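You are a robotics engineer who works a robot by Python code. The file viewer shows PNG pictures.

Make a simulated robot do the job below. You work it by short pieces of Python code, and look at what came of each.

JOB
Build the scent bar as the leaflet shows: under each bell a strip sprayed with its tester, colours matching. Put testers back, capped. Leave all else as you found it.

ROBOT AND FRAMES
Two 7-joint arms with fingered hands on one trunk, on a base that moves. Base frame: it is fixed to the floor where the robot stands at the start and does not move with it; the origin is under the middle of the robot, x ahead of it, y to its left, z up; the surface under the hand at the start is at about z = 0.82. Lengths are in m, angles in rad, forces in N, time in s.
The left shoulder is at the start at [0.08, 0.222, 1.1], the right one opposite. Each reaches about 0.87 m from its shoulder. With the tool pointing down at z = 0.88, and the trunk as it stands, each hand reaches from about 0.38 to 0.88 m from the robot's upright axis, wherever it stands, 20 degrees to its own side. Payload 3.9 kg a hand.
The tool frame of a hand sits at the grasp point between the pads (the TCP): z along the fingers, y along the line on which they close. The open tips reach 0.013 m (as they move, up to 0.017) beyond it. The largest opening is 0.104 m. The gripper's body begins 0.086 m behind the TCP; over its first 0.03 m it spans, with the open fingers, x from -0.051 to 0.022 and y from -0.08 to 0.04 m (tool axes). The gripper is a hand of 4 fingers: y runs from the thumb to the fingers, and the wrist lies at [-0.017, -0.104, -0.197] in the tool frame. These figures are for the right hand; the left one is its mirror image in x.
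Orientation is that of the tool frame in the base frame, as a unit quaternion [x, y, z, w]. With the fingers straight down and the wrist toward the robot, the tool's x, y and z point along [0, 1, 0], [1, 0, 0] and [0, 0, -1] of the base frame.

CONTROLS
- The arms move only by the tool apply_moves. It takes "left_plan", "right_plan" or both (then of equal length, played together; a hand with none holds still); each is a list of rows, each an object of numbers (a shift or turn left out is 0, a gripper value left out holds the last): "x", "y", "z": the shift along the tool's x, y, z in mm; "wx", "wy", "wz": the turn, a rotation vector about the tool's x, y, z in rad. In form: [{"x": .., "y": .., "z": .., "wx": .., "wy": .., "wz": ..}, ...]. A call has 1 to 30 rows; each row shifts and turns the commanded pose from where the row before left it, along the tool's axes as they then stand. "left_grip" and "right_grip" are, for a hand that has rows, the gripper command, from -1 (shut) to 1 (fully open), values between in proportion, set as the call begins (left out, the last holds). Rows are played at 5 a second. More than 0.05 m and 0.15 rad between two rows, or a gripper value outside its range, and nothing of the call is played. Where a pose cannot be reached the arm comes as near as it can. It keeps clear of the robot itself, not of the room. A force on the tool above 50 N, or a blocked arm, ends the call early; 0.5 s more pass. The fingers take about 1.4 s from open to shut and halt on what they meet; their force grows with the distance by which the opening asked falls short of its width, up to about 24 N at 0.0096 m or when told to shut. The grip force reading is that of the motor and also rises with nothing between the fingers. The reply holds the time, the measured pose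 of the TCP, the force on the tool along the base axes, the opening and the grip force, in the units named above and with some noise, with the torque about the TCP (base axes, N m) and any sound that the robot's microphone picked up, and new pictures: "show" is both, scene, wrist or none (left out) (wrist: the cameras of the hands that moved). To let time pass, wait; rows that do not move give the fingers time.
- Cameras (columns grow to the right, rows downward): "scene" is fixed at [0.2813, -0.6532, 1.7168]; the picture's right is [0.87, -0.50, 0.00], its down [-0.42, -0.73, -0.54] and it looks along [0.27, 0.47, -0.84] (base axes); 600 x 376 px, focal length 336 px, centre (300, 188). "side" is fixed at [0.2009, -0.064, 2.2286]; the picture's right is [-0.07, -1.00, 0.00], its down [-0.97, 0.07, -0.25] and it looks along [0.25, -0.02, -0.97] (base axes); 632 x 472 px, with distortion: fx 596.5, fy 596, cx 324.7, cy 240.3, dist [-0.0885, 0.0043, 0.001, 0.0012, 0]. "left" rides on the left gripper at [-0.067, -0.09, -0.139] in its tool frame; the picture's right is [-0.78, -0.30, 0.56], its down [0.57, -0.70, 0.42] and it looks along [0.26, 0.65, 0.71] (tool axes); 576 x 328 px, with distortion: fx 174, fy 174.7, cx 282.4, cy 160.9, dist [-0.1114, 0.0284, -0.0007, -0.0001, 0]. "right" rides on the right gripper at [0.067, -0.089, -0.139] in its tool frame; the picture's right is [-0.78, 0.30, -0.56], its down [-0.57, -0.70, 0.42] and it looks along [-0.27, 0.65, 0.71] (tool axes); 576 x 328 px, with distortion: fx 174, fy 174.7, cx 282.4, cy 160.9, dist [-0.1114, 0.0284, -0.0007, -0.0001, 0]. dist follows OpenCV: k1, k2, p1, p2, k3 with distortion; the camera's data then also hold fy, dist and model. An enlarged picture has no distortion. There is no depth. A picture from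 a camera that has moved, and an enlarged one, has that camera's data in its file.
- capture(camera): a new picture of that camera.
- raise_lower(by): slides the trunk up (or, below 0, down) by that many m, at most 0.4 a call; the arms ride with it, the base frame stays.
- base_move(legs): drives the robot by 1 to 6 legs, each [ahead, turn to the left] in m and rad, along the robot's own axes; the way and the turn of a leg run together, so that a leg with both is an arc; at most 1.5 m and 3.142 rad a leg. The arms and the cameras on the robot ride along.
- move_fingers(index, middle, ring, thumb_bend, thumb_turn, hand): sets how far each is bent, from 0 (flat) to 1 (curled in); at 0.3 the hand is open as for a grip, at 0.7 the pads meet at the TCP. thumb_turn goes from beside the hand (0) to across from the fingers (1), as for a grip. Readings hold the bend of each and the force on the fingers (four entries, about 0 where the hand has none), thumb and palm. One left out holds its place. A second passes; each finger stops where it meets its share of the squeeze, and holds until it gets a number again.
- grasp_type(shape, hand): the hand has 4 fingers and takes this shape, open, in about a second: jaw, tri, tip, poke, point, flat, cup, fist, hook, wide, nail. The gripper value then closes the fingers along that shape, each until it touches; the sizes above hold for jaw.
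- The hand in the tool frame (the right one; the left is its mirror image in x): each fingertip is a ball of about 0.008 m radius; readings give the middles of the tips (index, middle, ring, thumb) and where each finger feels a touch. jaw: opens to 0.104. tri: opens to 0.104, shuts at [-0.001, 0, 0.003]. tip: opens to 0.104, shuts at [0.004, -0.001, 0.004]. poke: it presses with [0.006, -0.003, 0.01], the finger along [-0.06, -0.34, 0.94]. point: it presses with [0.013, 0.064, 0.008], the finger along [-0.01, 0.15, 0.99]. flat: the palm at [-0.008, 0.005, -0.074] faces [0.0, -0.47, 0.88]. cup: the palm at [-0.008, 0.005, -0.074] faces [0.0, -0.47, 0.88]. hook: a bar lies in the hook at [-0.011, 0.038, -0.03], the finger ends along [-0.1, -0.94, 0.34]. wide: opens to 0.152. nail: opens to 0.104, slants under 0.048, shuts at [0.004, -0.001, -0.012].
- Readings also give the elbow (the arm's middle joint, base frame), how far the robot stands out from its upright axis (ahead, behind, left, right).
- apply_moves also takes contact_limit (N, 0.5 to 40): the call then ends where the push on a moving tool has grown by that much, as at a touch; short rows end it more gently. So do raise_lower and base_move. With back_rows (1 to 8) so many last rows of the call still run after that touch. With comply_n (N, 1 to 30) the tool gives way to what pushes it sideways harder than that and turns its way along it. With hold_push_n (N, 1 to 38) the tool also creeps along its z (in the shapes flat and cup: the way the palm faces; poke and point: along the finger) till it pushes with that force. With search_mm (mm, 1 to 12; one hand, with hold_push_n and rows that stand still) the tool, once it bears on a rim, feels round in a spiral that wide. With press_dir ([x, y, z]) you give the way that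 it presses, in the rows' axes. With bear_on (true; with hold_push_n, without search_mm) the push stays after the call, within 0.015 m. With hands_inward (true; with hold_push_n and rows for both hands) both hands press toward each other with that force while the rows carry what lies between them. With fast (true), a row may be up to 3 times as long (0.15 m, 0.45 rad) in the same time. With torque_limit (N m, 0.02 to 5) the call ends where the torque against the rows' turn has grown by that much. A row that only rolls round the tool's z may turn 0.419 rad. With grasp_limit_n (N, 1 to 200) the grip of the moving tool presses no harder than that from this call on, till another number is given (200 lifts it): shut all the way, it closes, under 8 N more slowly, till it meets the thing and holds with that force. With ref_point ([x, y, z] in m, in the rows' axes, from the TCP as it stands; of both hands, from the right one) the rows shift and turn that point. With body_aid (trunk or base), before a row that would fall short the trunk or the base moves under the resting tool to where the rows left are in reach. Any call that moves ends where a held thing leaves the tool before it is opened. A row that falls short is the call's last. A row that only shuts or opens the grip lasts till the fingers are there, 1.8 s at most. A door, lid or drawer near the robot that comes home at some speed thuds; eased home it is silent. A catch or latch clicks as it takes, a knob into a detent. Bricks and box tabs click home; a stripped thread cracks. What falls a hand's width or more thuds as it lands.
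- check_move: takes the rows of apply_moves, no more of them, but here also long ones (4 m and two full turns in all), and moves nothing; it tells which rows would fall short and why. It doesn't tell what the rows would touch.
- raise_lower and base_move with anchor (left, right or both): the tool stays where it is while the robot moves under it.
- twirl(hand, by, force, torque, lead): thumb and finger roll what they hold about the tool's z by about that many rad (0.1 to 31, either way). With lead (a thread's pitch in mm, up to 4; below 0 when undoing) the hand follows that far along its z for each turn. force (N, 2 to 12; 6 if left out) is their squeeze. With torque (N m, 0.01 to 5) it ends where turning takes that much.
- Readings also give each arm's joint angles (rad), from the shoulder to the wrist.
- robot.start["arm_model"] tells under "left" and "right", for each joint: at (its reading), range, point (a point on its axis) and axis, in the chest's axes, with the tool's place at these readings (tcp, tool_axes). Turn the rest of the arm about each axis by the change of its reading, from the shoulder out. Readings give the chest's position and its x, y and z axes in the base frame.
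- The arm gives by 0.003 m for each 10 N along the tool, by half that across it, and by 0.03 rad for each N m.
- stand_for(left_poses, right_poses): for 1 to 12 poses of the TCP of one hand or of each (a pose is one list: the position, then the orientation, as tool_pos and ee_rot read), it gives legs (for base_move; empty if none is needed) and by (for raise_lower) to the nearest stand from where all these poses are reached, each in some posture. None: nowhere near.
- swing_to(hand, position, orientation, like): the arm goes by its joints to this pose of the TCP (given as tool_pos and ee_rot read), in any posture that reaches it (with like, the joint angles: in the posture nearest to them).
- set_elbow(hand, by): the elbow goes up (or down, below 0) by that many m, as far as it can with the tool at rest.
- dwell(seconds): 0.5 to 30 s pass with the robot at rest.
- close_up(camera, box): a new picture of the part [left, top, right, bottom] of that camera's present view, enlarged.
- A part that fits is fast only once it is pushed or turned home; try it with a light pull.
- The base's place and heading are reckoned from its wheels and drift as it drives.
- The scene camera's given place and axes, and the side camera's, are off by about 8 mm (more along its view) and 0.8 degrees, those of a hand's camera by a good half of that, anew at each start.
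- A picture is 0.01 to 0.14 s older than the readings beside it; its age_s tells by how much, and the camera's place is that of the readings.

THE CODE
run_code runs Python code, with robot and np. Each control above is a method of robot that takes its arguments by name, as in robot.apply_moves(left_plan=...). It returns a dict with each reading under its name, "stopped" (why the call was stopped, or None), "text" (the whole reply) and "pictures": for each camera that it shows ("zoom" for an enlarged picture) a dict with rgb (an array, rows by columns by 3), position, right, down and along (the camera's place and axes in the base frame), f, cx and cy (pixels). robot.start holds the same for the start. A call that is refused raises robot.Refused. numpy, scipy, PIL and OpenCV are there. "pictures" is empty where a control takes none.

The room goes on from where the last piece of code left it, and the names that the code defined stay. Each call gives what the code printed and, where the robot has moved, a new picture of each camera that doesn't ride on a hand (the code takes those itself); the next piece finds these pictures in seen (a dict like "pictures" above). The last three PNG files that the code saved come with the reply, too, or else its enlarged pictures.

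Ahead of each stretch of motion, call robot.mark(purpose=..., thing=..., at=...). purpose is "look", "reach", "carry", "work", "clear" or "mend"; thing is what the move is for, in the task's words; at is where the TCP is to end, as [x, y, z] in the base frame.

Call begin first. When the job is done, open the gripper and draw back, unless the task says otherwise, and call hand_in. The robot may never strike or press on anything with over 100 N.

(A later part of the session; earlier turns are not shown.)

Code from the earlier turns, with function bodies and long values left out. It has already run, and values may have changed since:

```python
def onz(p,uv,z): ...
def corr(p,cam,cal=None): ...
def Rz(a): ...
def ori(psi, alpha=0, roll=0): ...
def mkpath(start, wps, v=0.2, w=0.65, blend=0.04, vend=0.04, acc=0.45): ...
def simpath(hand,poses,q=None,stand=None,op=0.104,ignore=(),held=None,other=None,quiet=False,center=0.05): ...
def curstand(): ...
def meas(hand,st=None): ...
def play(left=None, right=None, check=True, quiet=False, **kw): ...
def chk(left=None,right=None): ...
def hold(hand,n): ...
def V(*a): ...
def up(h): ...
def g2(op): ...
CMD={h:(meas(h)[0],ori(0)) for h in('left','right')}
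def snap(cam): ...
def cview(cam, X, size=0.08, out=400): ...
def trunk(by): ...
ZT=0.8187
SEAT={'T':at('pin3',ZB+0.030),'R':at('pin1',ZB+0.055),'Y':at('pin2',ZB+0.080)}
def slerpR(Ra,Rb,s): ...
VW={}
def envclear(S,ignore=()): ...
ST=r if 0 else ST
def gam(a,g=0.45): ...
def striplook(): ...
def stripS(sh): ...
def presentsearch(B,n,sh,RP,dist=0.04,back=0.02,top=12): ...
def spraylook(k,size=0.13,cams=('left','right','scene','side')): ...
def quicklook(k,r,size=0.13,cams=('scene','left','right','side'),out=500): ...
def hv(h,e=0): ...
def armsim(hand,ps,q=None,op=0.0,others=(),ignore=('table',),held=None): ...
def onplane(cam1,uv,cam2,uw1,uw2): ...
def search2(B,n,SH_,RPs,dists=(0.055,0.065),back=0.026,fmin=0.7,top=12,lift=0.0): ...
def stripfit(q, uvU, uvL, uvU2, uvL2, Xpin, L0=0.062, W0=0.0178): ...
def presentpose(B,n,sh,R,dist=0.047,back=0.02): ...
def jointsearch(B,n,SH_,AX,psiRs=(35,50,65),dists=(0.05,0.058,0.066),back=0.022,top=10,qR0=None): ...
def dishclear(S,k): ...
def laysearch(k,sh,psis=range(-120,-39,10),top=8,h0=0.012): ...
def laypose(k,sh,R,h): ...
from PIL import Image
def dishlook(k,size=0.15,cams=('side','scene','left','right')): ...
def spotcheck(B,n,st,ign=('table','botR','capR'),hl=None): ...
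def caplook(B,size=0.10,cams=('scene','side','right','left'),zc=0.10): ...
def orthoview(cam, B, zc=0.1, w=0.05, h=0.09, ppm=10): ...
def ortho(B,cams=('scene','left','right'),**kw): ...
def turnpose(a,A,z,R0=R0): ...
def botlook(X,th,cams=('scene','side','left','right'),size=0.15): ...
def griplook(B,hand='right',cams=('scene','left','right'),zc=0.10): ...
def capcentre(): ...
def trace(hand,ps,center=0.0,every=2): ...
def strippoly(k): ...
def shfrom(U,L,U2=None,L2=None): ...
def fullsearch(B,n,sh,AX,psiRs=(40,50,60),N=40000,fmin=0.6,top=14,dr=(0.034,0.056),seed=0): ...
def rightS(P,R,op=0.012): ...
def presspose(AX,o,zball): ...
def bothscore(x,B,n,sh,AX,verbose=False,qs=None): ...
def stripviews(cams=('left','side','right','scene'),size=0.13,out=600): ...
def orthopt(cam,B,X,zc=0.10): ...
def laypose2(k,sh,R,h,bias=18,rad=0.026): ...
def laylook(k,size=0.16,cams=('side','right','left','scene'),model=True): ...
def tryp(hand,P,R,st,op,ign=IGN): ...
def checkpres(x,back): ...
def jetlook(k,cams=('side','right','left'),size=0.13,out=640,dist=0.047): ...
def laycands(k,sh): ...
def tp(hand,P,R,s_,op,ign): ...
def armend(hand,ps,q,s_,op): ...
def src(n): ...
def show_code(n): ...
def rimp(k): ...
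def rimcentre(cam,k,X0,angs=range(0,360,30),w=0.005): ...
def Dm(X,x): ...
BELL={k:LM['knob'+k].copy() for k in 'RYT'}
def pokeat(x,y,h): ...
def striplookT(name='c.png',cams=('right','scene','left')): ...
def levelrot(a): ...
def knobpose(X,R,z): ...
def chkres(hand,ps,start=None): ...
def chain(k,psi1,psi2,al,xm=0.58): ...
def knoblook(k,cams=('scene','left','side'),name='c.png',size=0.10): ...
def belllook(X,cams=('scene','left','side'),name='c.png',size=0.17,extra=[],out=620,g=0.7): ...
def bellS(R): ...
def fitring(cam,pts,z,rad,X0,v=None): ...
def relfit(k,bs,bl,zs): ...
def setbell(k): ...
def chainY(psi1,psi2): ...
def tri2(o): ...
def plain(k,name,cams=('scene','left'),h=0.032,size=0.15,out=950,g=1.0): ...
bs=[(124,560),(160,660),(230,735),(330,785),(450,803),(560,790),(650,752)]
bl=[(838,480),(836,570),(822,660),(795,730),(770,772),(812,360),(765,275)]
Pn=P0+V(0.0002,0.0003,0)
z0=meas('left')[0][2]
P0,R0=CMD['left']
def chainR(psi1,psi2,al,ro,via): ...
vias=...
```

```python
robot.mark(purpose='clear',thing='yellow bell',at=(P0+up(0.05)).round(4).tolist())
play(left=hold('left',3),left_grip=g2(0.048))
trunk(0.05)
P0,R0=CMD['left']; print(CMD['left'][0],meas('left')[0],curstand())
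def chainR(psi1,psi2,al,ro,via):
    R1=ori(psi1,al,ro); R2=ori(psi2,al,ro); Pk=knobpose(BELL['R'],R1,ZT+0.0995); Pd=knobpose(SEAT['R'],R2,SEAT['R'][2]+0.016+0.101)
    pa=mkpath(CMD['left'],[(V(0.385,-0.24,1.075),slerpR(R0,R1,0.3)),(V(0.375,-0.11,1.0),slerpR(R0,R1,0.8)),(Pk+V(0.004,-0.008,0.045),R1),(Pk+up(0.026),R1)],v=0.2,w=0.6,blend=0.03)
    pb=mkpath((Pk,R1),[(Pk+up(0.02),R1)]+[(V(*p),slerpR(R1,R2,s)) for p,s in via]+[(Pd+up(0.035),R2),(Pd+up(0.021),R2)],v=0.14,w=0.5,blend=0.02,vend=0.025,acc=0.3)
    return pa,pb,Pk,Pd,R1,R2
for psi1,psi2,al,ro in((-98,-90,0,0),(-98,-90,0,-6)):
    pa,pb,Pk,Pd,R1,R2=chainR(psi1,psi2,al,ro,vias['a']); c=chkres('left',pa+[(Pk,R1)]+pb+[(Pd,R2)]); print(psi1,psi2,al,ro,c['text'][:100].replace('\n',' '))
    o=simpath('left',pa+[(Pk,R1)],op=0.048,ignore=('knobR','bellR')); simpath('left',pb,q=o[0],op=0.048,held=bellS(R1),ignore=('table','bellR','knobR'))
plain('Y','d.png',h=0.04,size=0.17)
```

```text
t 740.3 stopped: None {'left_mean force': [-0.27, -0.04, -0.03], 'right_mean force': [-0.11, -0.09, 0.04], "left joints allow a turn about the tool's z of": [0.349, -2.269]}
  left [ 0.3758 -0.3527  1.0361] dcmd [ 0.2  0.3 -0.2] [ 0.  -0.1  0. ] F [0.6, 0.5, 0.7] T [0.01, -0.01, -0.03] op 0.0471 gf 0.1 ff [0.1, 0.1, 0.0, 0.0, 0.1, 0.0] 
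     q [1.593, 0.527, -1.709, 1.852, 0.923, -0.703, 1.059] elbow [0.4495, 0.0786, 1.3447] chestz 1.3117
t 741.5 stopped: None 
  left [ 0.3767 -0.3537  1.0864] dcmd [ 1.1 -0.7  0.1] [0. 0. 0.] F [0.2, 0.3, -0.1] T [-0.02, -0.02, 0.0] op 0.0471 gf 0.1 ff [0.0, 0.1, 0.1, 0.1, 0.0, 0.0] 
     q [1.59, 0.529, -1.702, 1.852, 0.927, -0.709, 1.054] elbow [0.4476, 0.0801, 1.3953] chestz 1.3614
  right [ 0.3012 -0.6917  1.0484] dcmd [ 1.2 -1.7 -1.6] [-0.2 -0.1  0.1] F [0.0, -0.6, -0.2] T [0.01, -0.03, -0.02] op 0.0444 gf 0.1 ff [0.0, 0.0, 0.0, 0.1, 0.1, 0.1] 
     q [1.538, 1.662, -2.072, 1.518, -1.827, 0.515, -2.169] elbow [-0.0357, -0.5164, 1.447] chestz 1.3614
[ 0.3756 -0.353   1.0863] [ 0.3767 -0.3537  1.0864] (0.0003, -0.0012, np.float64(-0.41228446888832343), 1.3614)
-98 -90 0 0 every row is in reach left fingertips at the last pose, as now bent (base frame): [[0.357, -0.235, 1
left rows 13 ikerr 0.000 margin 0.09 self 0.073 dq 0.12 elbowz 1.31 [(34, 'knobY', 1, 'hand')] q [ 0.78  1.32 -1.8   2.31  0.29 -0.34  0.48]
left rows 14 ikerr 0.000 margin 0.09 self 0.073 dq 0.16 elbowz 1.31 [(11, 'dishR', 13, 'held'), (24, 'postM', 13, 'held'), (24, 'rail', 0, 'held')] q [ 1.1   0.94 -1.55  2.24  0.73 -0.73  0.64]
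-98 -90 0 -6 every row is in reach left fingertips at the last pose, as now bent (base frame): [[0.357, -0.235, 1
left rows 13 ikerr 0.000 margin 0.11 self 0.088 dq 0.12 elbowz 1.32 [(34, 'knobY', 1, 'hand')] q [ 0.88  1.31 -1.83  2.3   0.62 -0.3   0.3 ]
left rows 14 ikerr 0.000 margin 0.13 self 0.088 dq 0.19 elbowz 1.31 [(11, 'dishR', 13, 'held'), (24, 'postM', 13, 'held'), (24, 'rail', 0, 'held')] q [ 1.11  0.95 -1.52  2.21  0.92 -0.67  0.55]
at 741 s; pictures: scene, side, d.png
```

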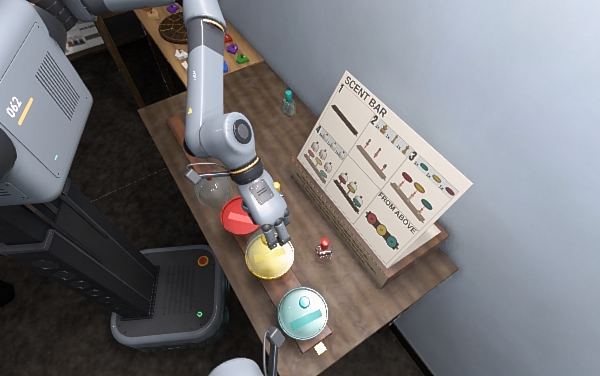

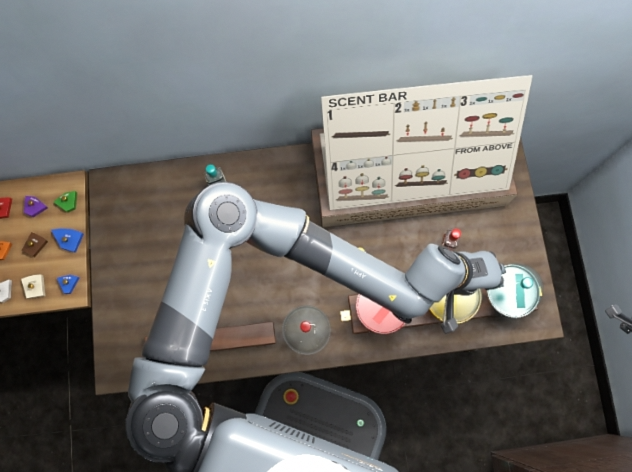

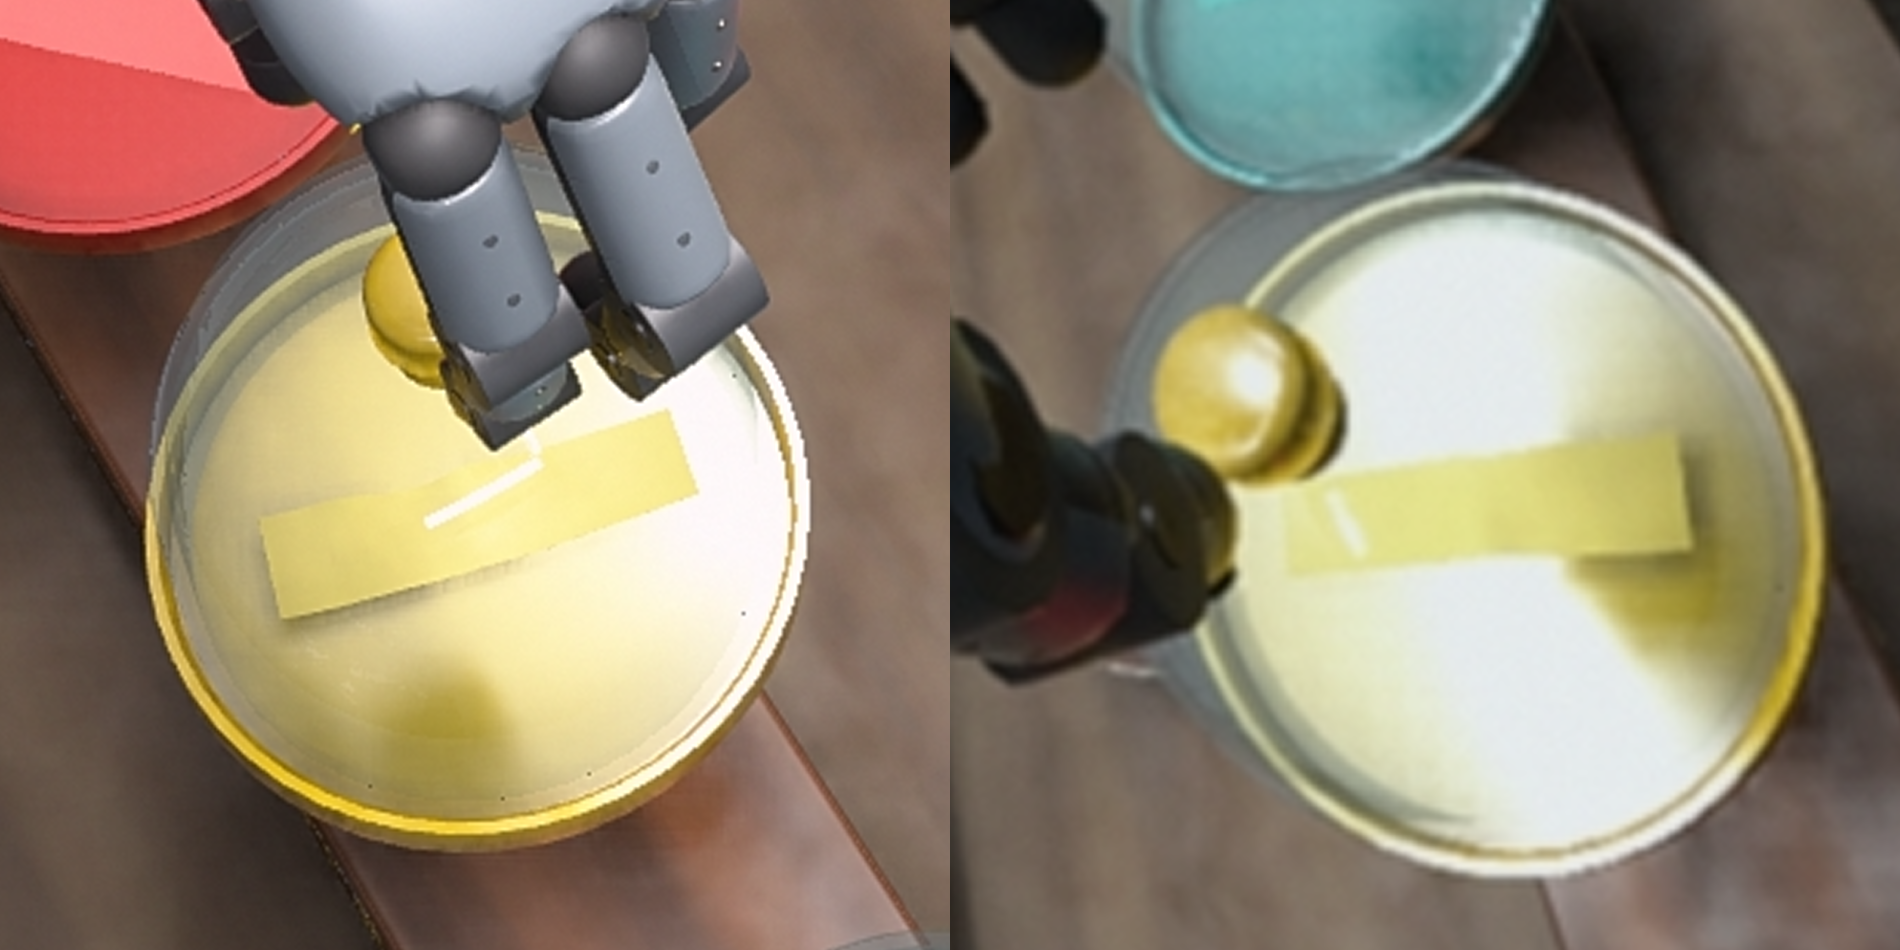

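```python
KNL=V(0.0015,-0.003,0.004)
pa,pb,Pk,Pd,R1,R2=chainR(-98,-90,0,-4,vias['a'])
pa=[(P+V(0.002,0.002,0)*(i+1)/len(pa),R) for i,(P,R) in enumerate(pa)]
robot.mark(purpose='reach',thing='red bell',at=Pk.round(4).tolist())
play(left=pa)
knoblook('R',name='e.png'); Pm,Rm=meas('left'); print(Pm+Rm@KNL-BELL['R'])
```

```text
t 744.3 stopped: None {"left joints allow a turn about the tool's z of": [0.349, -2.094]}
  left [ 0.3318 -0.0271  0.9451] dcmd [0.1 1.3 0.8] [-0.3 -0.2  0.3] F [-0.4, 0.7, 0.0] T [-0.02, 0.02, -0.02] op 0.0471 gf 0.0 ff [0.0, 0.0, 0.0, 0.1, 0.0, 0.0] 
     q [1.058, 1.365, -2.019, 2.354, 0.374, -0.257, 0.559] elbow [0.3987, 0.3477, 1.3567] chestz 1.3635
[0.0021 0.0033 0.0196]
at 744 s; pictures: scene, side, e.png
```

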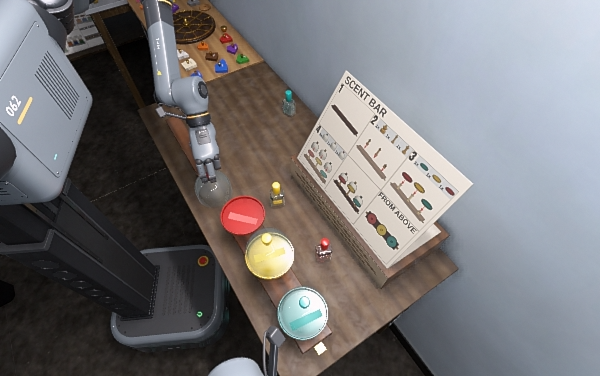

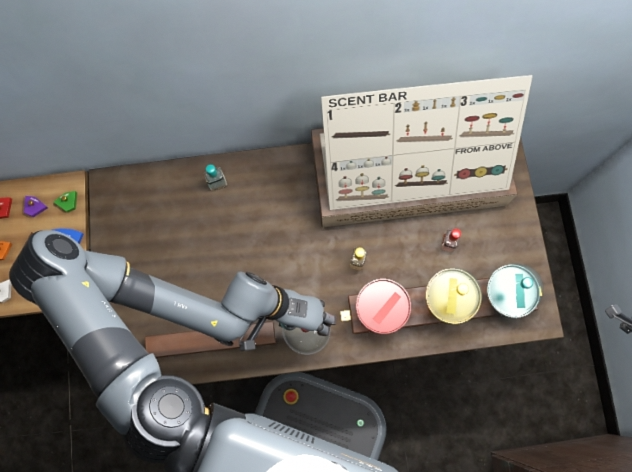

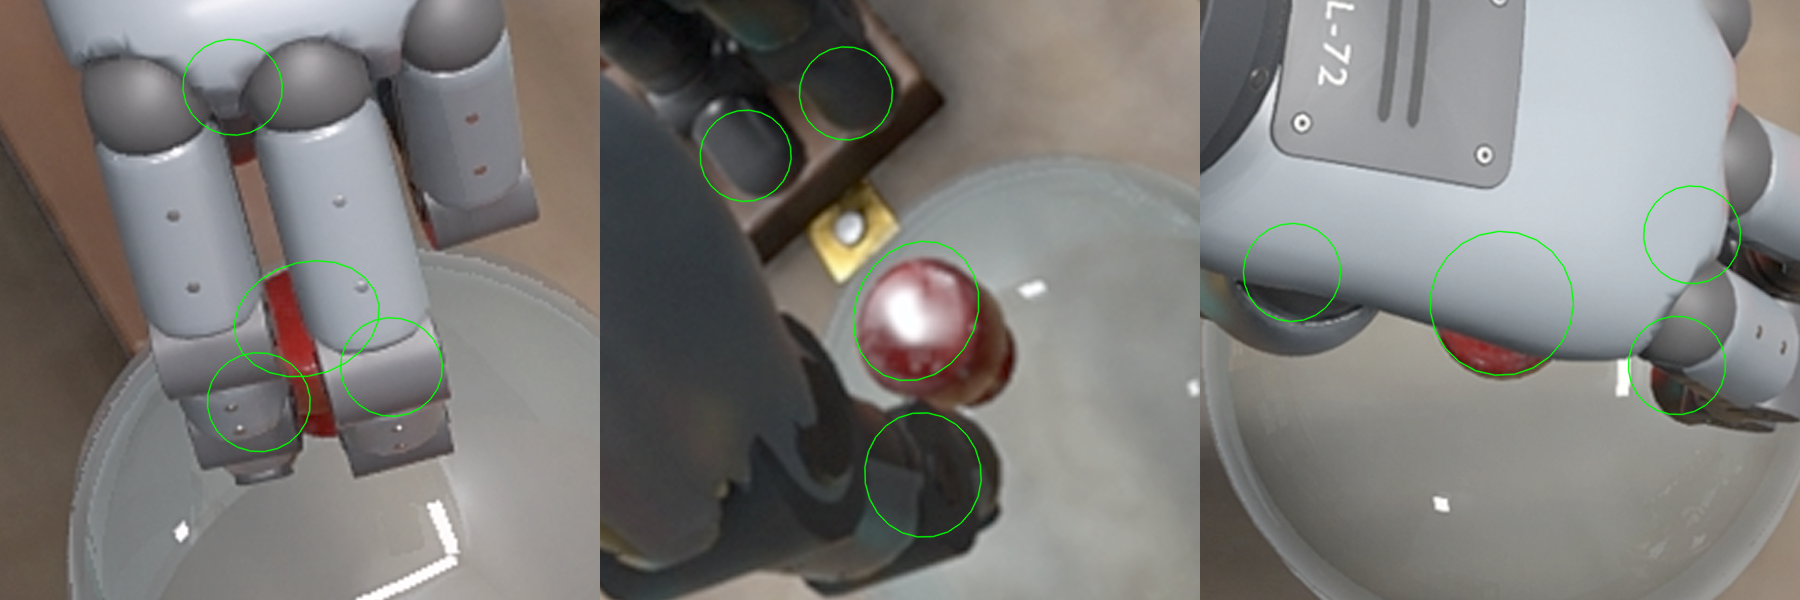

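```python
Pm,Rm=meas('left'); T=Pm+np.array(ST['left_fingertips'])@Rm.T
ql=corr(VW['p','left'],'left'); qd=corr(VW['p','side'],'side')
kb=onz(ql,(917-600,325),0.9208)-BELL['R']; print('knob by left cam',kb.round(4))
for i,uv in((1,(748-600,150)),(0,(846-600,85))): print('left tip',i,(onz(ql,uv,T[i][2])-T[i]).round(4))
print('index by side',(onz(qd,(1697-1200,382),T[0][2]-0.002)-T[0]).round(4))
```

```text
knob by left cam [ 0.0009  0.003  -0.0006]
left tip 1 [-0.0008 -0.0005  0.    ]
left tip 0 [-0.0008 -0.0013  0.    ]
index by side [-0.0028 -0.0032 -0.002 ]
at 744 s; pictures: none, as the robot has not moved
```

```python
P0,R0=CMD['left']; Pn=P0+V(0.0002,0.0004,0); dz=meas('left')[0][2]-0.9175
rows=[(Pn-up(dz*s),R0) for s in(0.18,0.48,0.76,0.93,1.0)]
play(left=rows)
play(left=hold('left',6),left_grip=-1,grasp_limit_n=11)
print(ST['left_fingertips'],ST.get('left_touch'))
knoblook('R',name='f.png')
P0,R1=CMD['left']; R2=Rz(np.radians(8))@R1
Pd=knobpose(SEAT['R']+V(0.001,0,0),R2,SEAT['R'][2]+0.016+0.102)
pb=mkpath(CMD['left'],[(P0+up(0.025),R1)]+[(V(*p),slerpR(R1,R2,s)) for p,s in [((0.39,-0.04,0.99),0.3),((0.40,-0.075,1.045),0.6),((0.385,-0.15,1.053),0.9)]]+[(Pd+up(0.038),R2),(Pd+up(0.021),R2)],v=0.14,w=0.5,blend=0.02,vend=0.025,acc=0.3)
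BS=bellS(R1); simpath('left',pb,op=0.03,held=BS,ignore=('table','bellR','knobR')); chk(left=pb+[(Pd,R2)])
print([(i,round(float(envclear((P+BS[0]@R.T,BS[1]),('table','bellR','knobR'))[0]),3)) for i,(P,R) in enumerate(pb)])
```

```text
t 745.7 stopped: None {"left joints allow a turn about the tool's z of": [0.524, -2.793]}
  left [ 0.3315 -0.0279  0.9164] dcmd [-0.4  0.1 -0.3] [-0.3 -0.2  0.3] F [-0.6, -0.2, -0.5] T [0.01, 0.02, 0.03] op 0.0471 gf 0.0 ff [0.1, 0.0, 0.1, 0.0, 0.1, 0.0] 
     q [0.956, 1.307, -1.965, 2.267, 0.321, -0.241, 0.571] elbow [0.3956, 0.344, 1.3324] chestz 1.3634
t 748.1 stopped: None {'left_mean force': [-0.24, -0.21, 0.06], 'left_touch': [[-0.0047, 0.0054, 0.004], [0.0098, 0.0068, 0.0042], None, [0.0013, -0.015, 0.0042]], 'right_mean force': [-0.03, -0.04, 0.03], "left joints allow a turn about the tool's z of": [0.524, -2.793]}
  left [ 0.3314 -0.0279  0.9166] dcmd [-0.5  0.1 -0.1] [-0.2 -0.2  0.3] F [-0.3, 0.2, 0.8] T [0.03, 0.01, 0.02] op 0.0134 gf 7.6 ff [5.2, 2.7, 0.0, 0.0, 7.5, 0.0] 
     q [0.956, 1.307, -1.963, 2.267, 0.321, -0.241, 0.571] elbow [0.3956, 0.344, 1.3324] chestz 1.3634
[[-0.0083, 0.0115, 0.0049], [0.0098, 0.012, 0.004], [0.0293, -0.0065, -0.062], [0.0002, -0.0213, 0.0031]] [[-0.0047, 0.0054, 0.004], [0.0098, 0.0068, 0.0042], None, [0.0013, -0.015, 0.0042]]
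left rows 14 ikerr 0.000 margin 0.09 self 0.085 dq 0.17 elbowz 1.34 [(12, 'dishR', 13, 'held'), (22, 'rail', 0, 'held'), (25, 'postM', 13, 'held')] q [ 1.23  0.96 -1.65  2.21  0.83 -0.61  0.67]
check: every row is in reach
[(0, 0.022), (1, 0.024), (2, 0.037), (3, 0.051), (4, 0.044), (5, 0.031), (6, 0.027), (7, 0.028), (8, 0.03), (9, 0.032), (10, 0.031), (11, 0.029), (12, 0.02), (13, 0.012)]
at 748 s; pictures: scene, side, f.png
```

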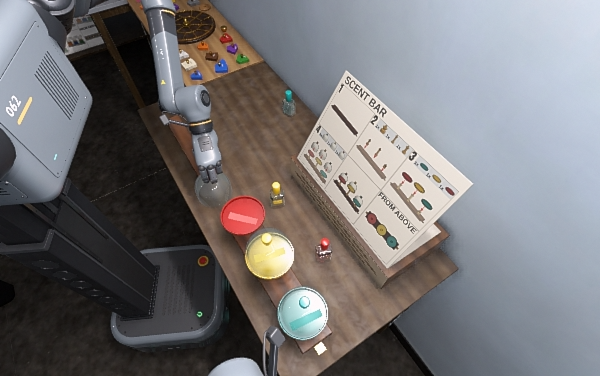

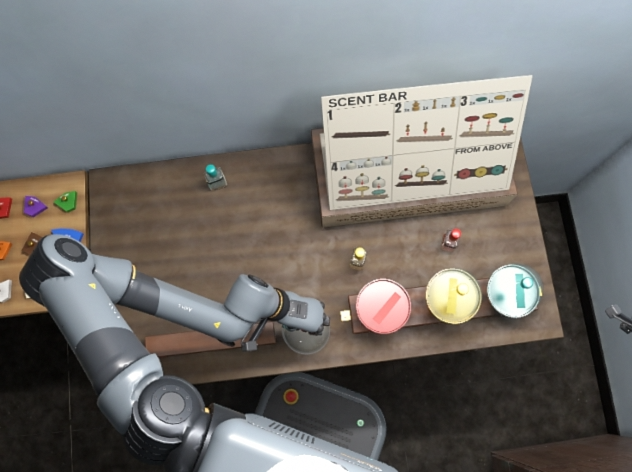

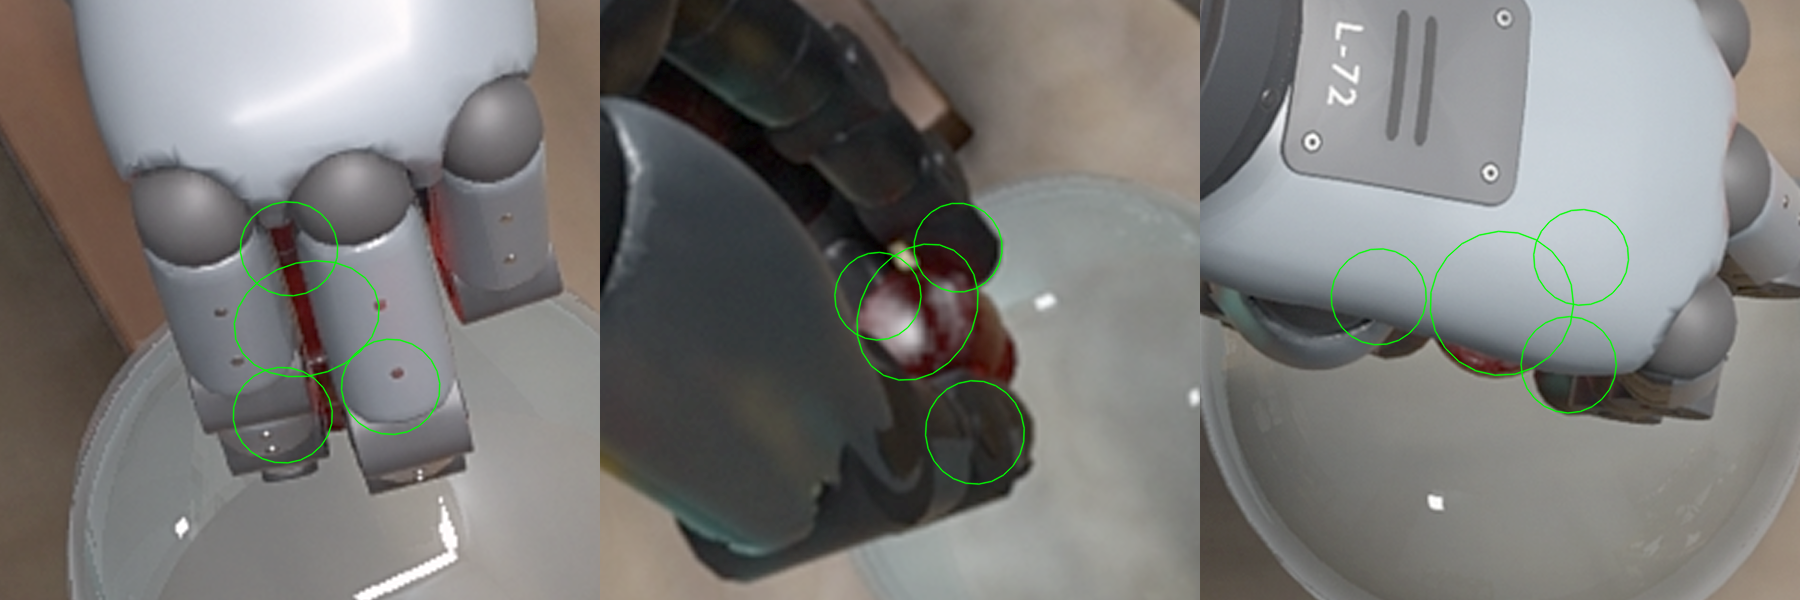

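```python
robot.mark(purpose='carry',thing='red bell',at=Pd.round(4).tolist())
play(left=[(P0+up(0.003),R1)]+pb)
print(ST['left_fingertips'],ST.get('left_touch'))
plain('R','g.png',g=0.85)
```

```text
t 751.4 stopped: None {'left_touch': [[-0.0055, 0.0065, 0.0049], [0.009, 0.0067, 0.0055], None, [0.0018, -0.0151, 0.0043]], "left joints allow a turn about the tool's z of": [2.443, -2.269]}
  left [ 0.3669 -0.2024  1.0329] dcmd [-0.8  1.1  0.8] [ 0.2 -0.3  0.3] F [-0.2, 0.0, -1.4] T [0.0, 0.03, -0.02] op 0.0128 gf 11.0 ff [6.1, 4.4, 0.1, 0.1, 9.8, 0.0] 
     q [1.504, 0.939, -1.93, 2.204, 0.703, -0.438, 0.939] elbow [0.4554, 0.2016, 1.3961] chestz 1.36
[[-0.0083, 0.0115, 0.0049], [0.0098, 0.012, 0.004], [0.03, -0.0051, -0.0649], [0.0002, -0.0213, 0.0031]] [[-0.0055, 0.0065, 0.0049], [0.009, 0.0067, 0.0055], None, [0.0018, -0.0151, 0.0043]]
at 751 s; pictures: scene, side, g.png
```

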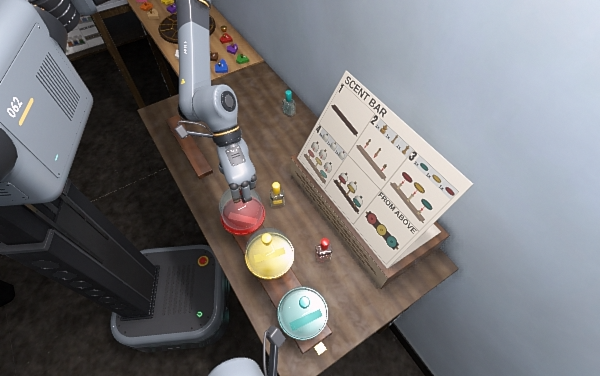

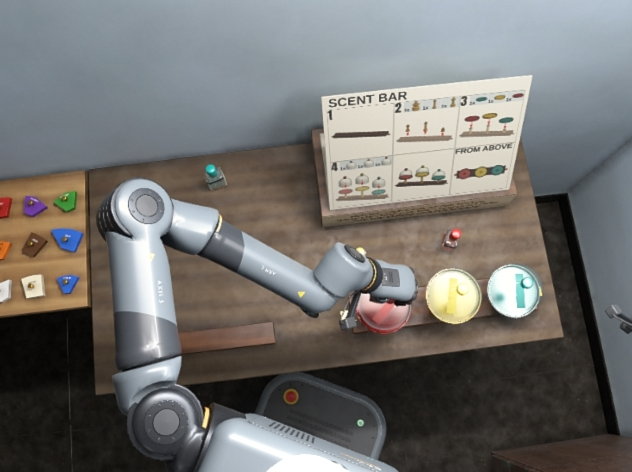

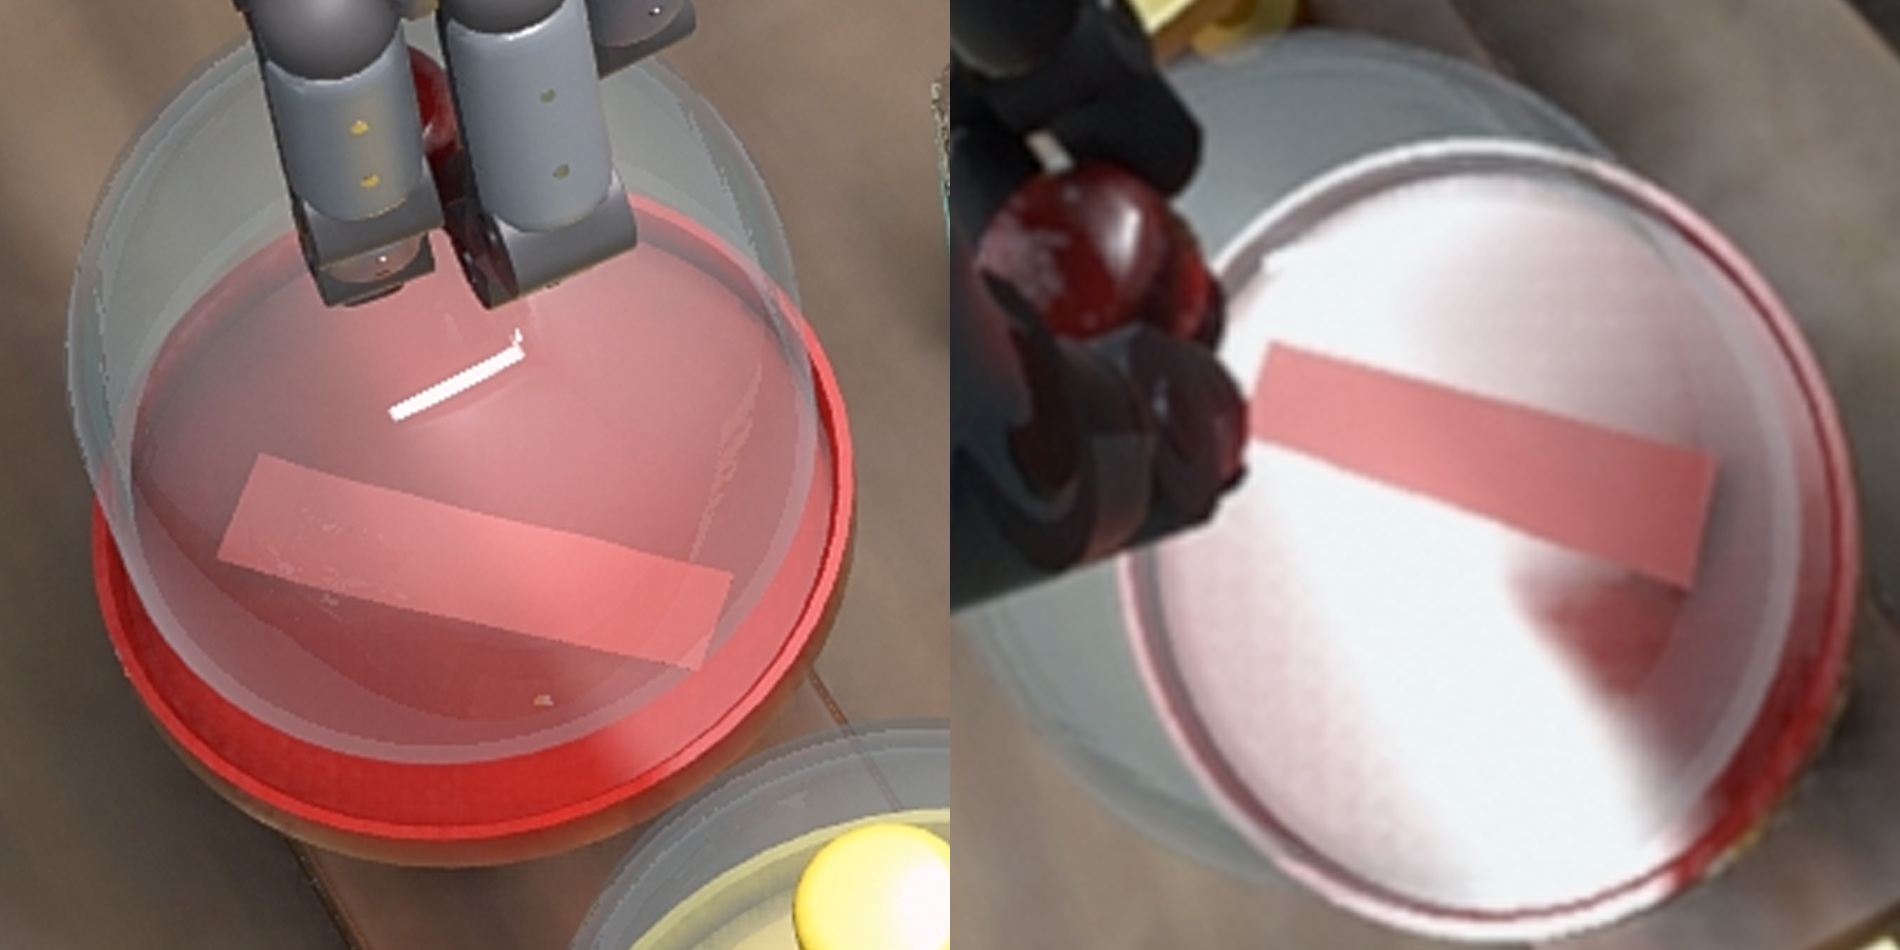

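```python
bs=[(130,580),(180,665),(270,730),(360,758),(450,764),(560,745),(680,690),(770,605),(815,510)]
bl=[(851,520),(846,610),(820,700),(775,785),(740,822),(830,400),(785,305)]
relfit('R',bs,bl,(0.018,0.022,0.026))
snap('side'); v=cview('side',SEAT['R']+up(0.03),0.15,900); VW['p','side']=v; Image.fromarray(gam(v['rgb'],0.9)).save('h.png')
```

```text
dish left [-0.2  2.5] (29, np.float64(7.239610415949588e-05)) scene [-1.   0.3] (31, np.float64(0.0001556314134392653))
0.018 scene [0.7 2.3] [ 1.   1.   0.2 -0.4 -0.8 -0.8  0.1  1.   1.1] left [0.5 3.7] [-0.5 -0.4 -0.2  0.4  0.4 -0.   0.7]
0.022 scene [0.4 0.3] [ 0.9  0.9  0.2 -0.4 -0.7 -0.8  0.1  0.9  0.9] left [0.3 4.5] [-0.4 -0.3 -0.2  0.4  0.3 -0.   0.6]
0.026 scene [ 0.1 -1.8] [ 0.7  0.8  0.2 -0.3 -0.6 -0.7  0.1  0.8  0.8] left [0.  5.2] [-0.4 -0.3 -0.2  0.3  0.2 -0.   0.4]
at 751 s; pictures: h.png
```

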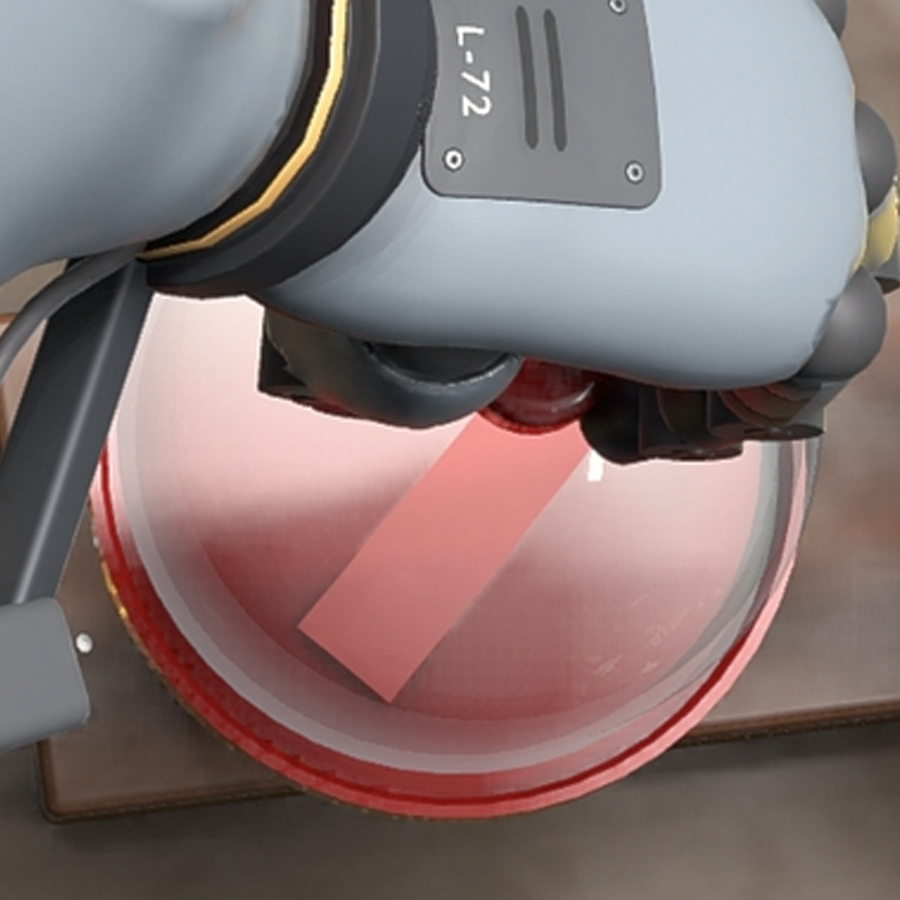

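```python
bd=[(123,470),(145,570),(210,670),(320,745),(450,774),(560,755),(670,690)]
C0=SEAT['R']; cd=rimcentre('side','R',C0,angs=range(90,280,30),w=0.004); print('dish side',((cd[0]-C0[:2])*1000).round(1),cd[1:3])
for h in(0.018,0.022,0.026):
    for cam,pts in(('side',bd),('scene',bs),('left',bl)):
        a=fitring(cam,pts,C0[2]+0.016+h,0.055,C0); print(h,cam,((a[0]-C0[:2])*1000).round(1),a[1])
Image.fromarray(np.zeros((8,8,3),np.uint8)).save('z.png')
```

```text
dish side [-0.4  0.4] (17, np.float64(0.0001019967635567387))
0.018 side [1.  0.7] [-0.7  0.1  0.4  0.1  0.2 -0.2 -0.4]
0.018 scene [0.9 2.9] [ 0.7  0.8  0.2 -0.3 -0.6 -0.7  0.1  0.8  0.8]
0.018 left [0.9 3.4] [-0.5 -0.4 -0.2  0.4  0.3 -0.   0.6]
0.022 side [0.7 1.1] [-0.8  0.1  0.4  0.1  0.2 -0.2 -0.5]
0.022 scene [0.6 0.8] [ 0.5  0.7  0.2 -0.3 -0.6 -0.7  0.1  0.7  0.6]
0.022 left [0.7 4.1] [-0.4 -0.3 -0.2  0.4  0.2 -0.   0.5]
0.026 side [0.4 1.4] [-0.8  0.   0.4  0.2  0.2 -0.2 -0.5]
0.026 scene [ 0.3 -1.2] [ 0.4  0.6  0.2 -0.2 -0.5 -0.6  0.1  0.7  0.5]
0.026 left [0.5 4.9] [-0.3 -0.2 -0.1  0.3  0.1 -0.   0.4]
at 751 s; pictures: z.png
```

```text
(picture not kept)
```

```python
P0,R0=CMD['left']; Pn=P0+V(-0.0006,-0.0012,0); z0=meas('left')[0][2]
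play(left=[(Pn-up(h),R0) for h in(0.004,0.008,0.012,0.0155,0.018,0.020,0.0215,0.023,0.0245,0.026)],contact_limit=3.5)
if ST['stopped']: CMD['left']=meas('left')
print('went down',z0-meas('left')[0][2])
plain('R','c.png',h=0.026,cams=('scene','left','side'),out=660,g=0.85)
```

```text
t 753.9 stopped: stopped in row 10 (left hand): the force on the tool changed by as much as was asked; the commanded pose now lies on the row's line, as far along as the tool got {'left_touch': [[-0.0048, 0.0065, 0.0051], [0.0092, 0.0063, 0.005], None, [0.0012, -0.0154, 0.0031]], "left joints allow a turn about the tool's z of": [2.618, -2.269], 'stopped in row 10 (left hand)': "the force on the tool changed by as much as was asked; the commanded pose now lies on the row's line, as far along as the tool got"}
  left [ 0.3689 -0.2037  1.0103] dcmd [1.8 1.  4.2] [ 0.1 -0.3  0.3] F [0.5, 0.1, -1.7] T [-0.03, 0.02, -0.03] op 0.0128 gf 11.0 ff [6.5, 4.6, 0.1, 0.0, 10.4, 0.1] 
     q [1.433, 0.909, -1.92, 2.154, 0.649, -0.435, 0.939] elbow [0.4574, 0.2, 1.3751] chestz 1.3599
went down 0.022599999999999953
at 754 s; pictures: scene, side, c.png
```

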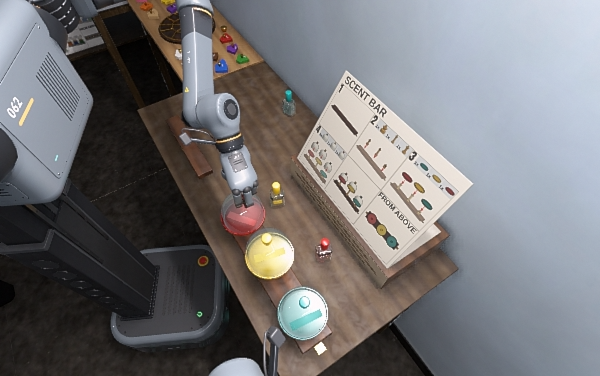

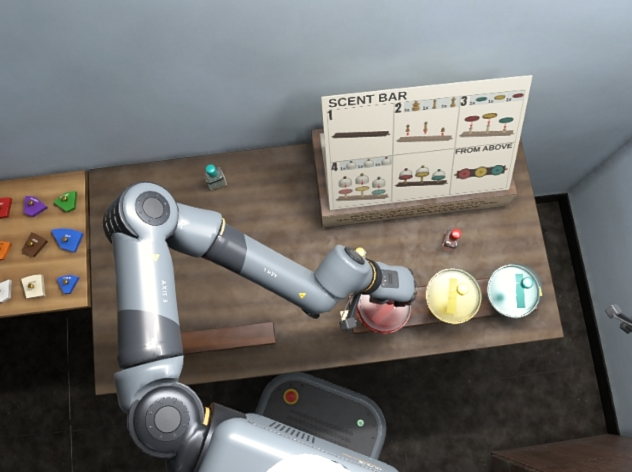

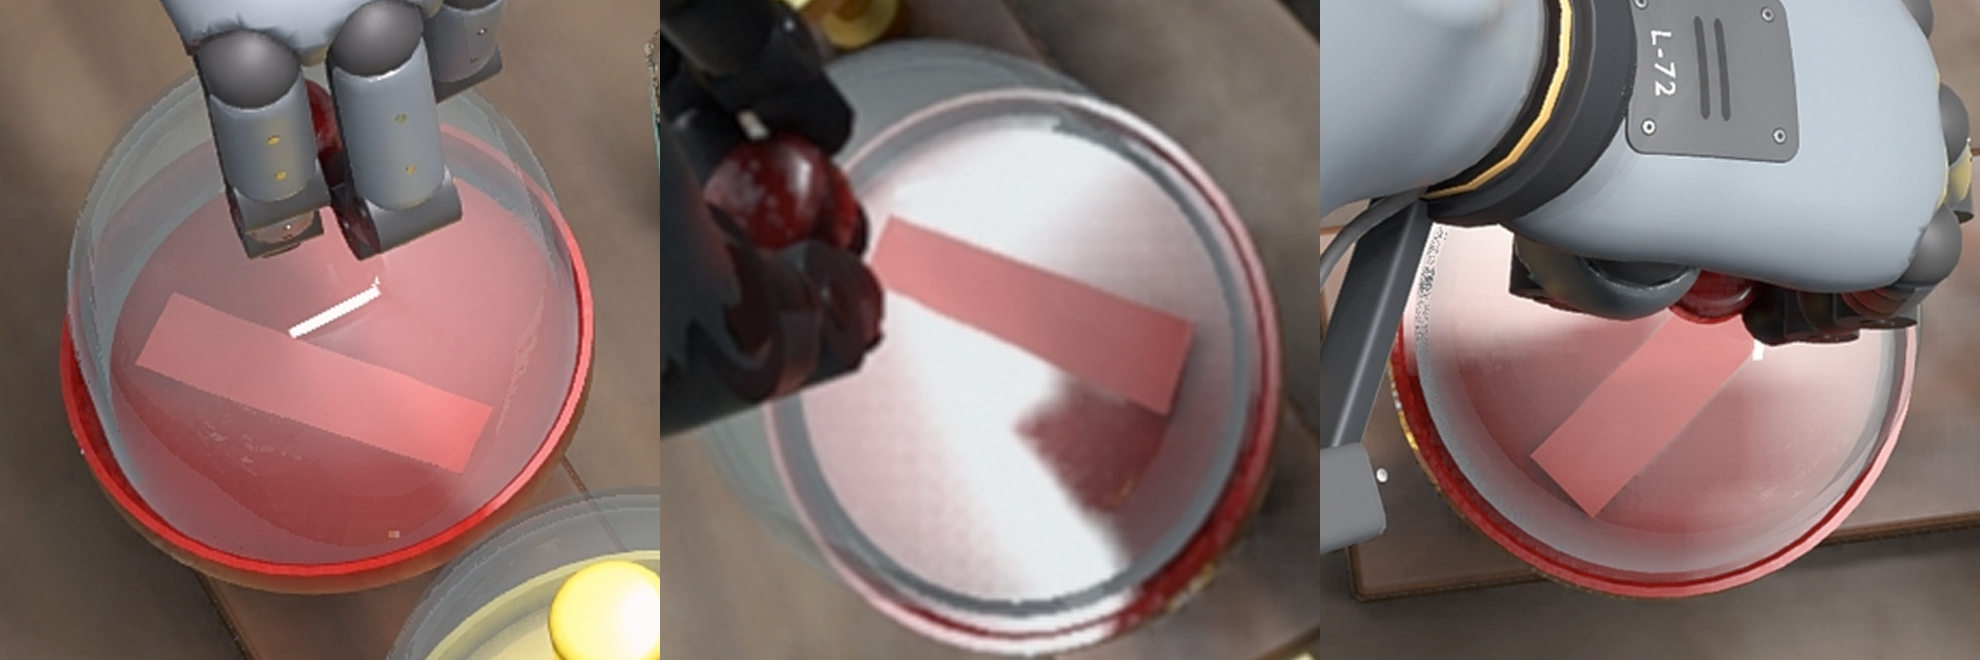

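```python
setbell('R'); P0,R0=CMD['left']; Pn=P0+V(-0.0008,0.0003,-0.0009)
play(left=[(Pn,R0)]*2)
robot.mark(purpose='clear',thing='red bell',at=[0.47,0.10,1.08])
play(left=hold('left',3),left_grip=g2(0.05))
END=(V(0.50,0.12,1.07),ori(-70,8))
ps=mkpath(CMD['left'],[(Pn+up(0.045),R0),(V(0.43,-0.09,1.07),slerpR(R0,END[1],0.4)),END],v=0.2,w=0.6,blend=0.03)
simpath('left',ps,op=0.05,ignore=('knobR','bellR')); chk(left=ps)
plain('R','d.png',h=0.026,cams=('scene','left','side'),out=660,g=0.85)
```

```text
t 754.5 stopped: None {'left_touch': [[-0.0055, 0.0056, 0.005], [0.0091, 0.0068, 0.0051], None, [0.0015, -0.0152, 0.0029]], "left joints allow a turn about the tool's z of": [2.618, -2.269]}
  left [ 0.367  -0.2036  1.0113] dcmd [-1.1 -0.2  1.9] [-0.  -0.1 -0.1] F [0.3, -0.3, -0.3] T [-0.05, 0.01, 0.0] op 0.0128 gf 10.9 ff [6.4, 4.9, 0.0, 0.0, 10.4, 0.0] 
     q [1.429, 0.909, -1.918, 2.157, 0.642, -0.438, 0.942] elbow [0.4581, 0.1997, 1.3721] chestz 1.36
t 756.2 stopped: None {'left_mean force': [0.12, -0.08, 0.16], 'right_mean force': [0.14, -0.06, 0.07], "left joints allow a turn about the tool's z of": [2.618, -2.269]}
  left [ 0.3668 -0.2035  1.0112] dcmd [-1.3 -0.1  1.8] [ 0.1 -0.1 -0.1] F [-1.0, -0.3, 0.2] T [0.0, 0.0, -0.03] op 0.0499 gf 0.0 ff [0.0, 0.0, 0.0, 0.1, 0.1, 0.1] 
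     q [1.429, 0.909, -1.92, 2.157, 0.644, -0.438, 0.941] elbow [0.4581, 0.1997, 1.3721] chestz 1.3593
left rows 12 ikerr 0.000 margin 0.03 self 0.148 dq 0.39 elbowz 1.39 [] q [ 1.57  2.09 -2.09  2.39  2.   -0.33 -0.71]
check: every row is in reach
at 756 s; pictures: scene, side, d.png
```

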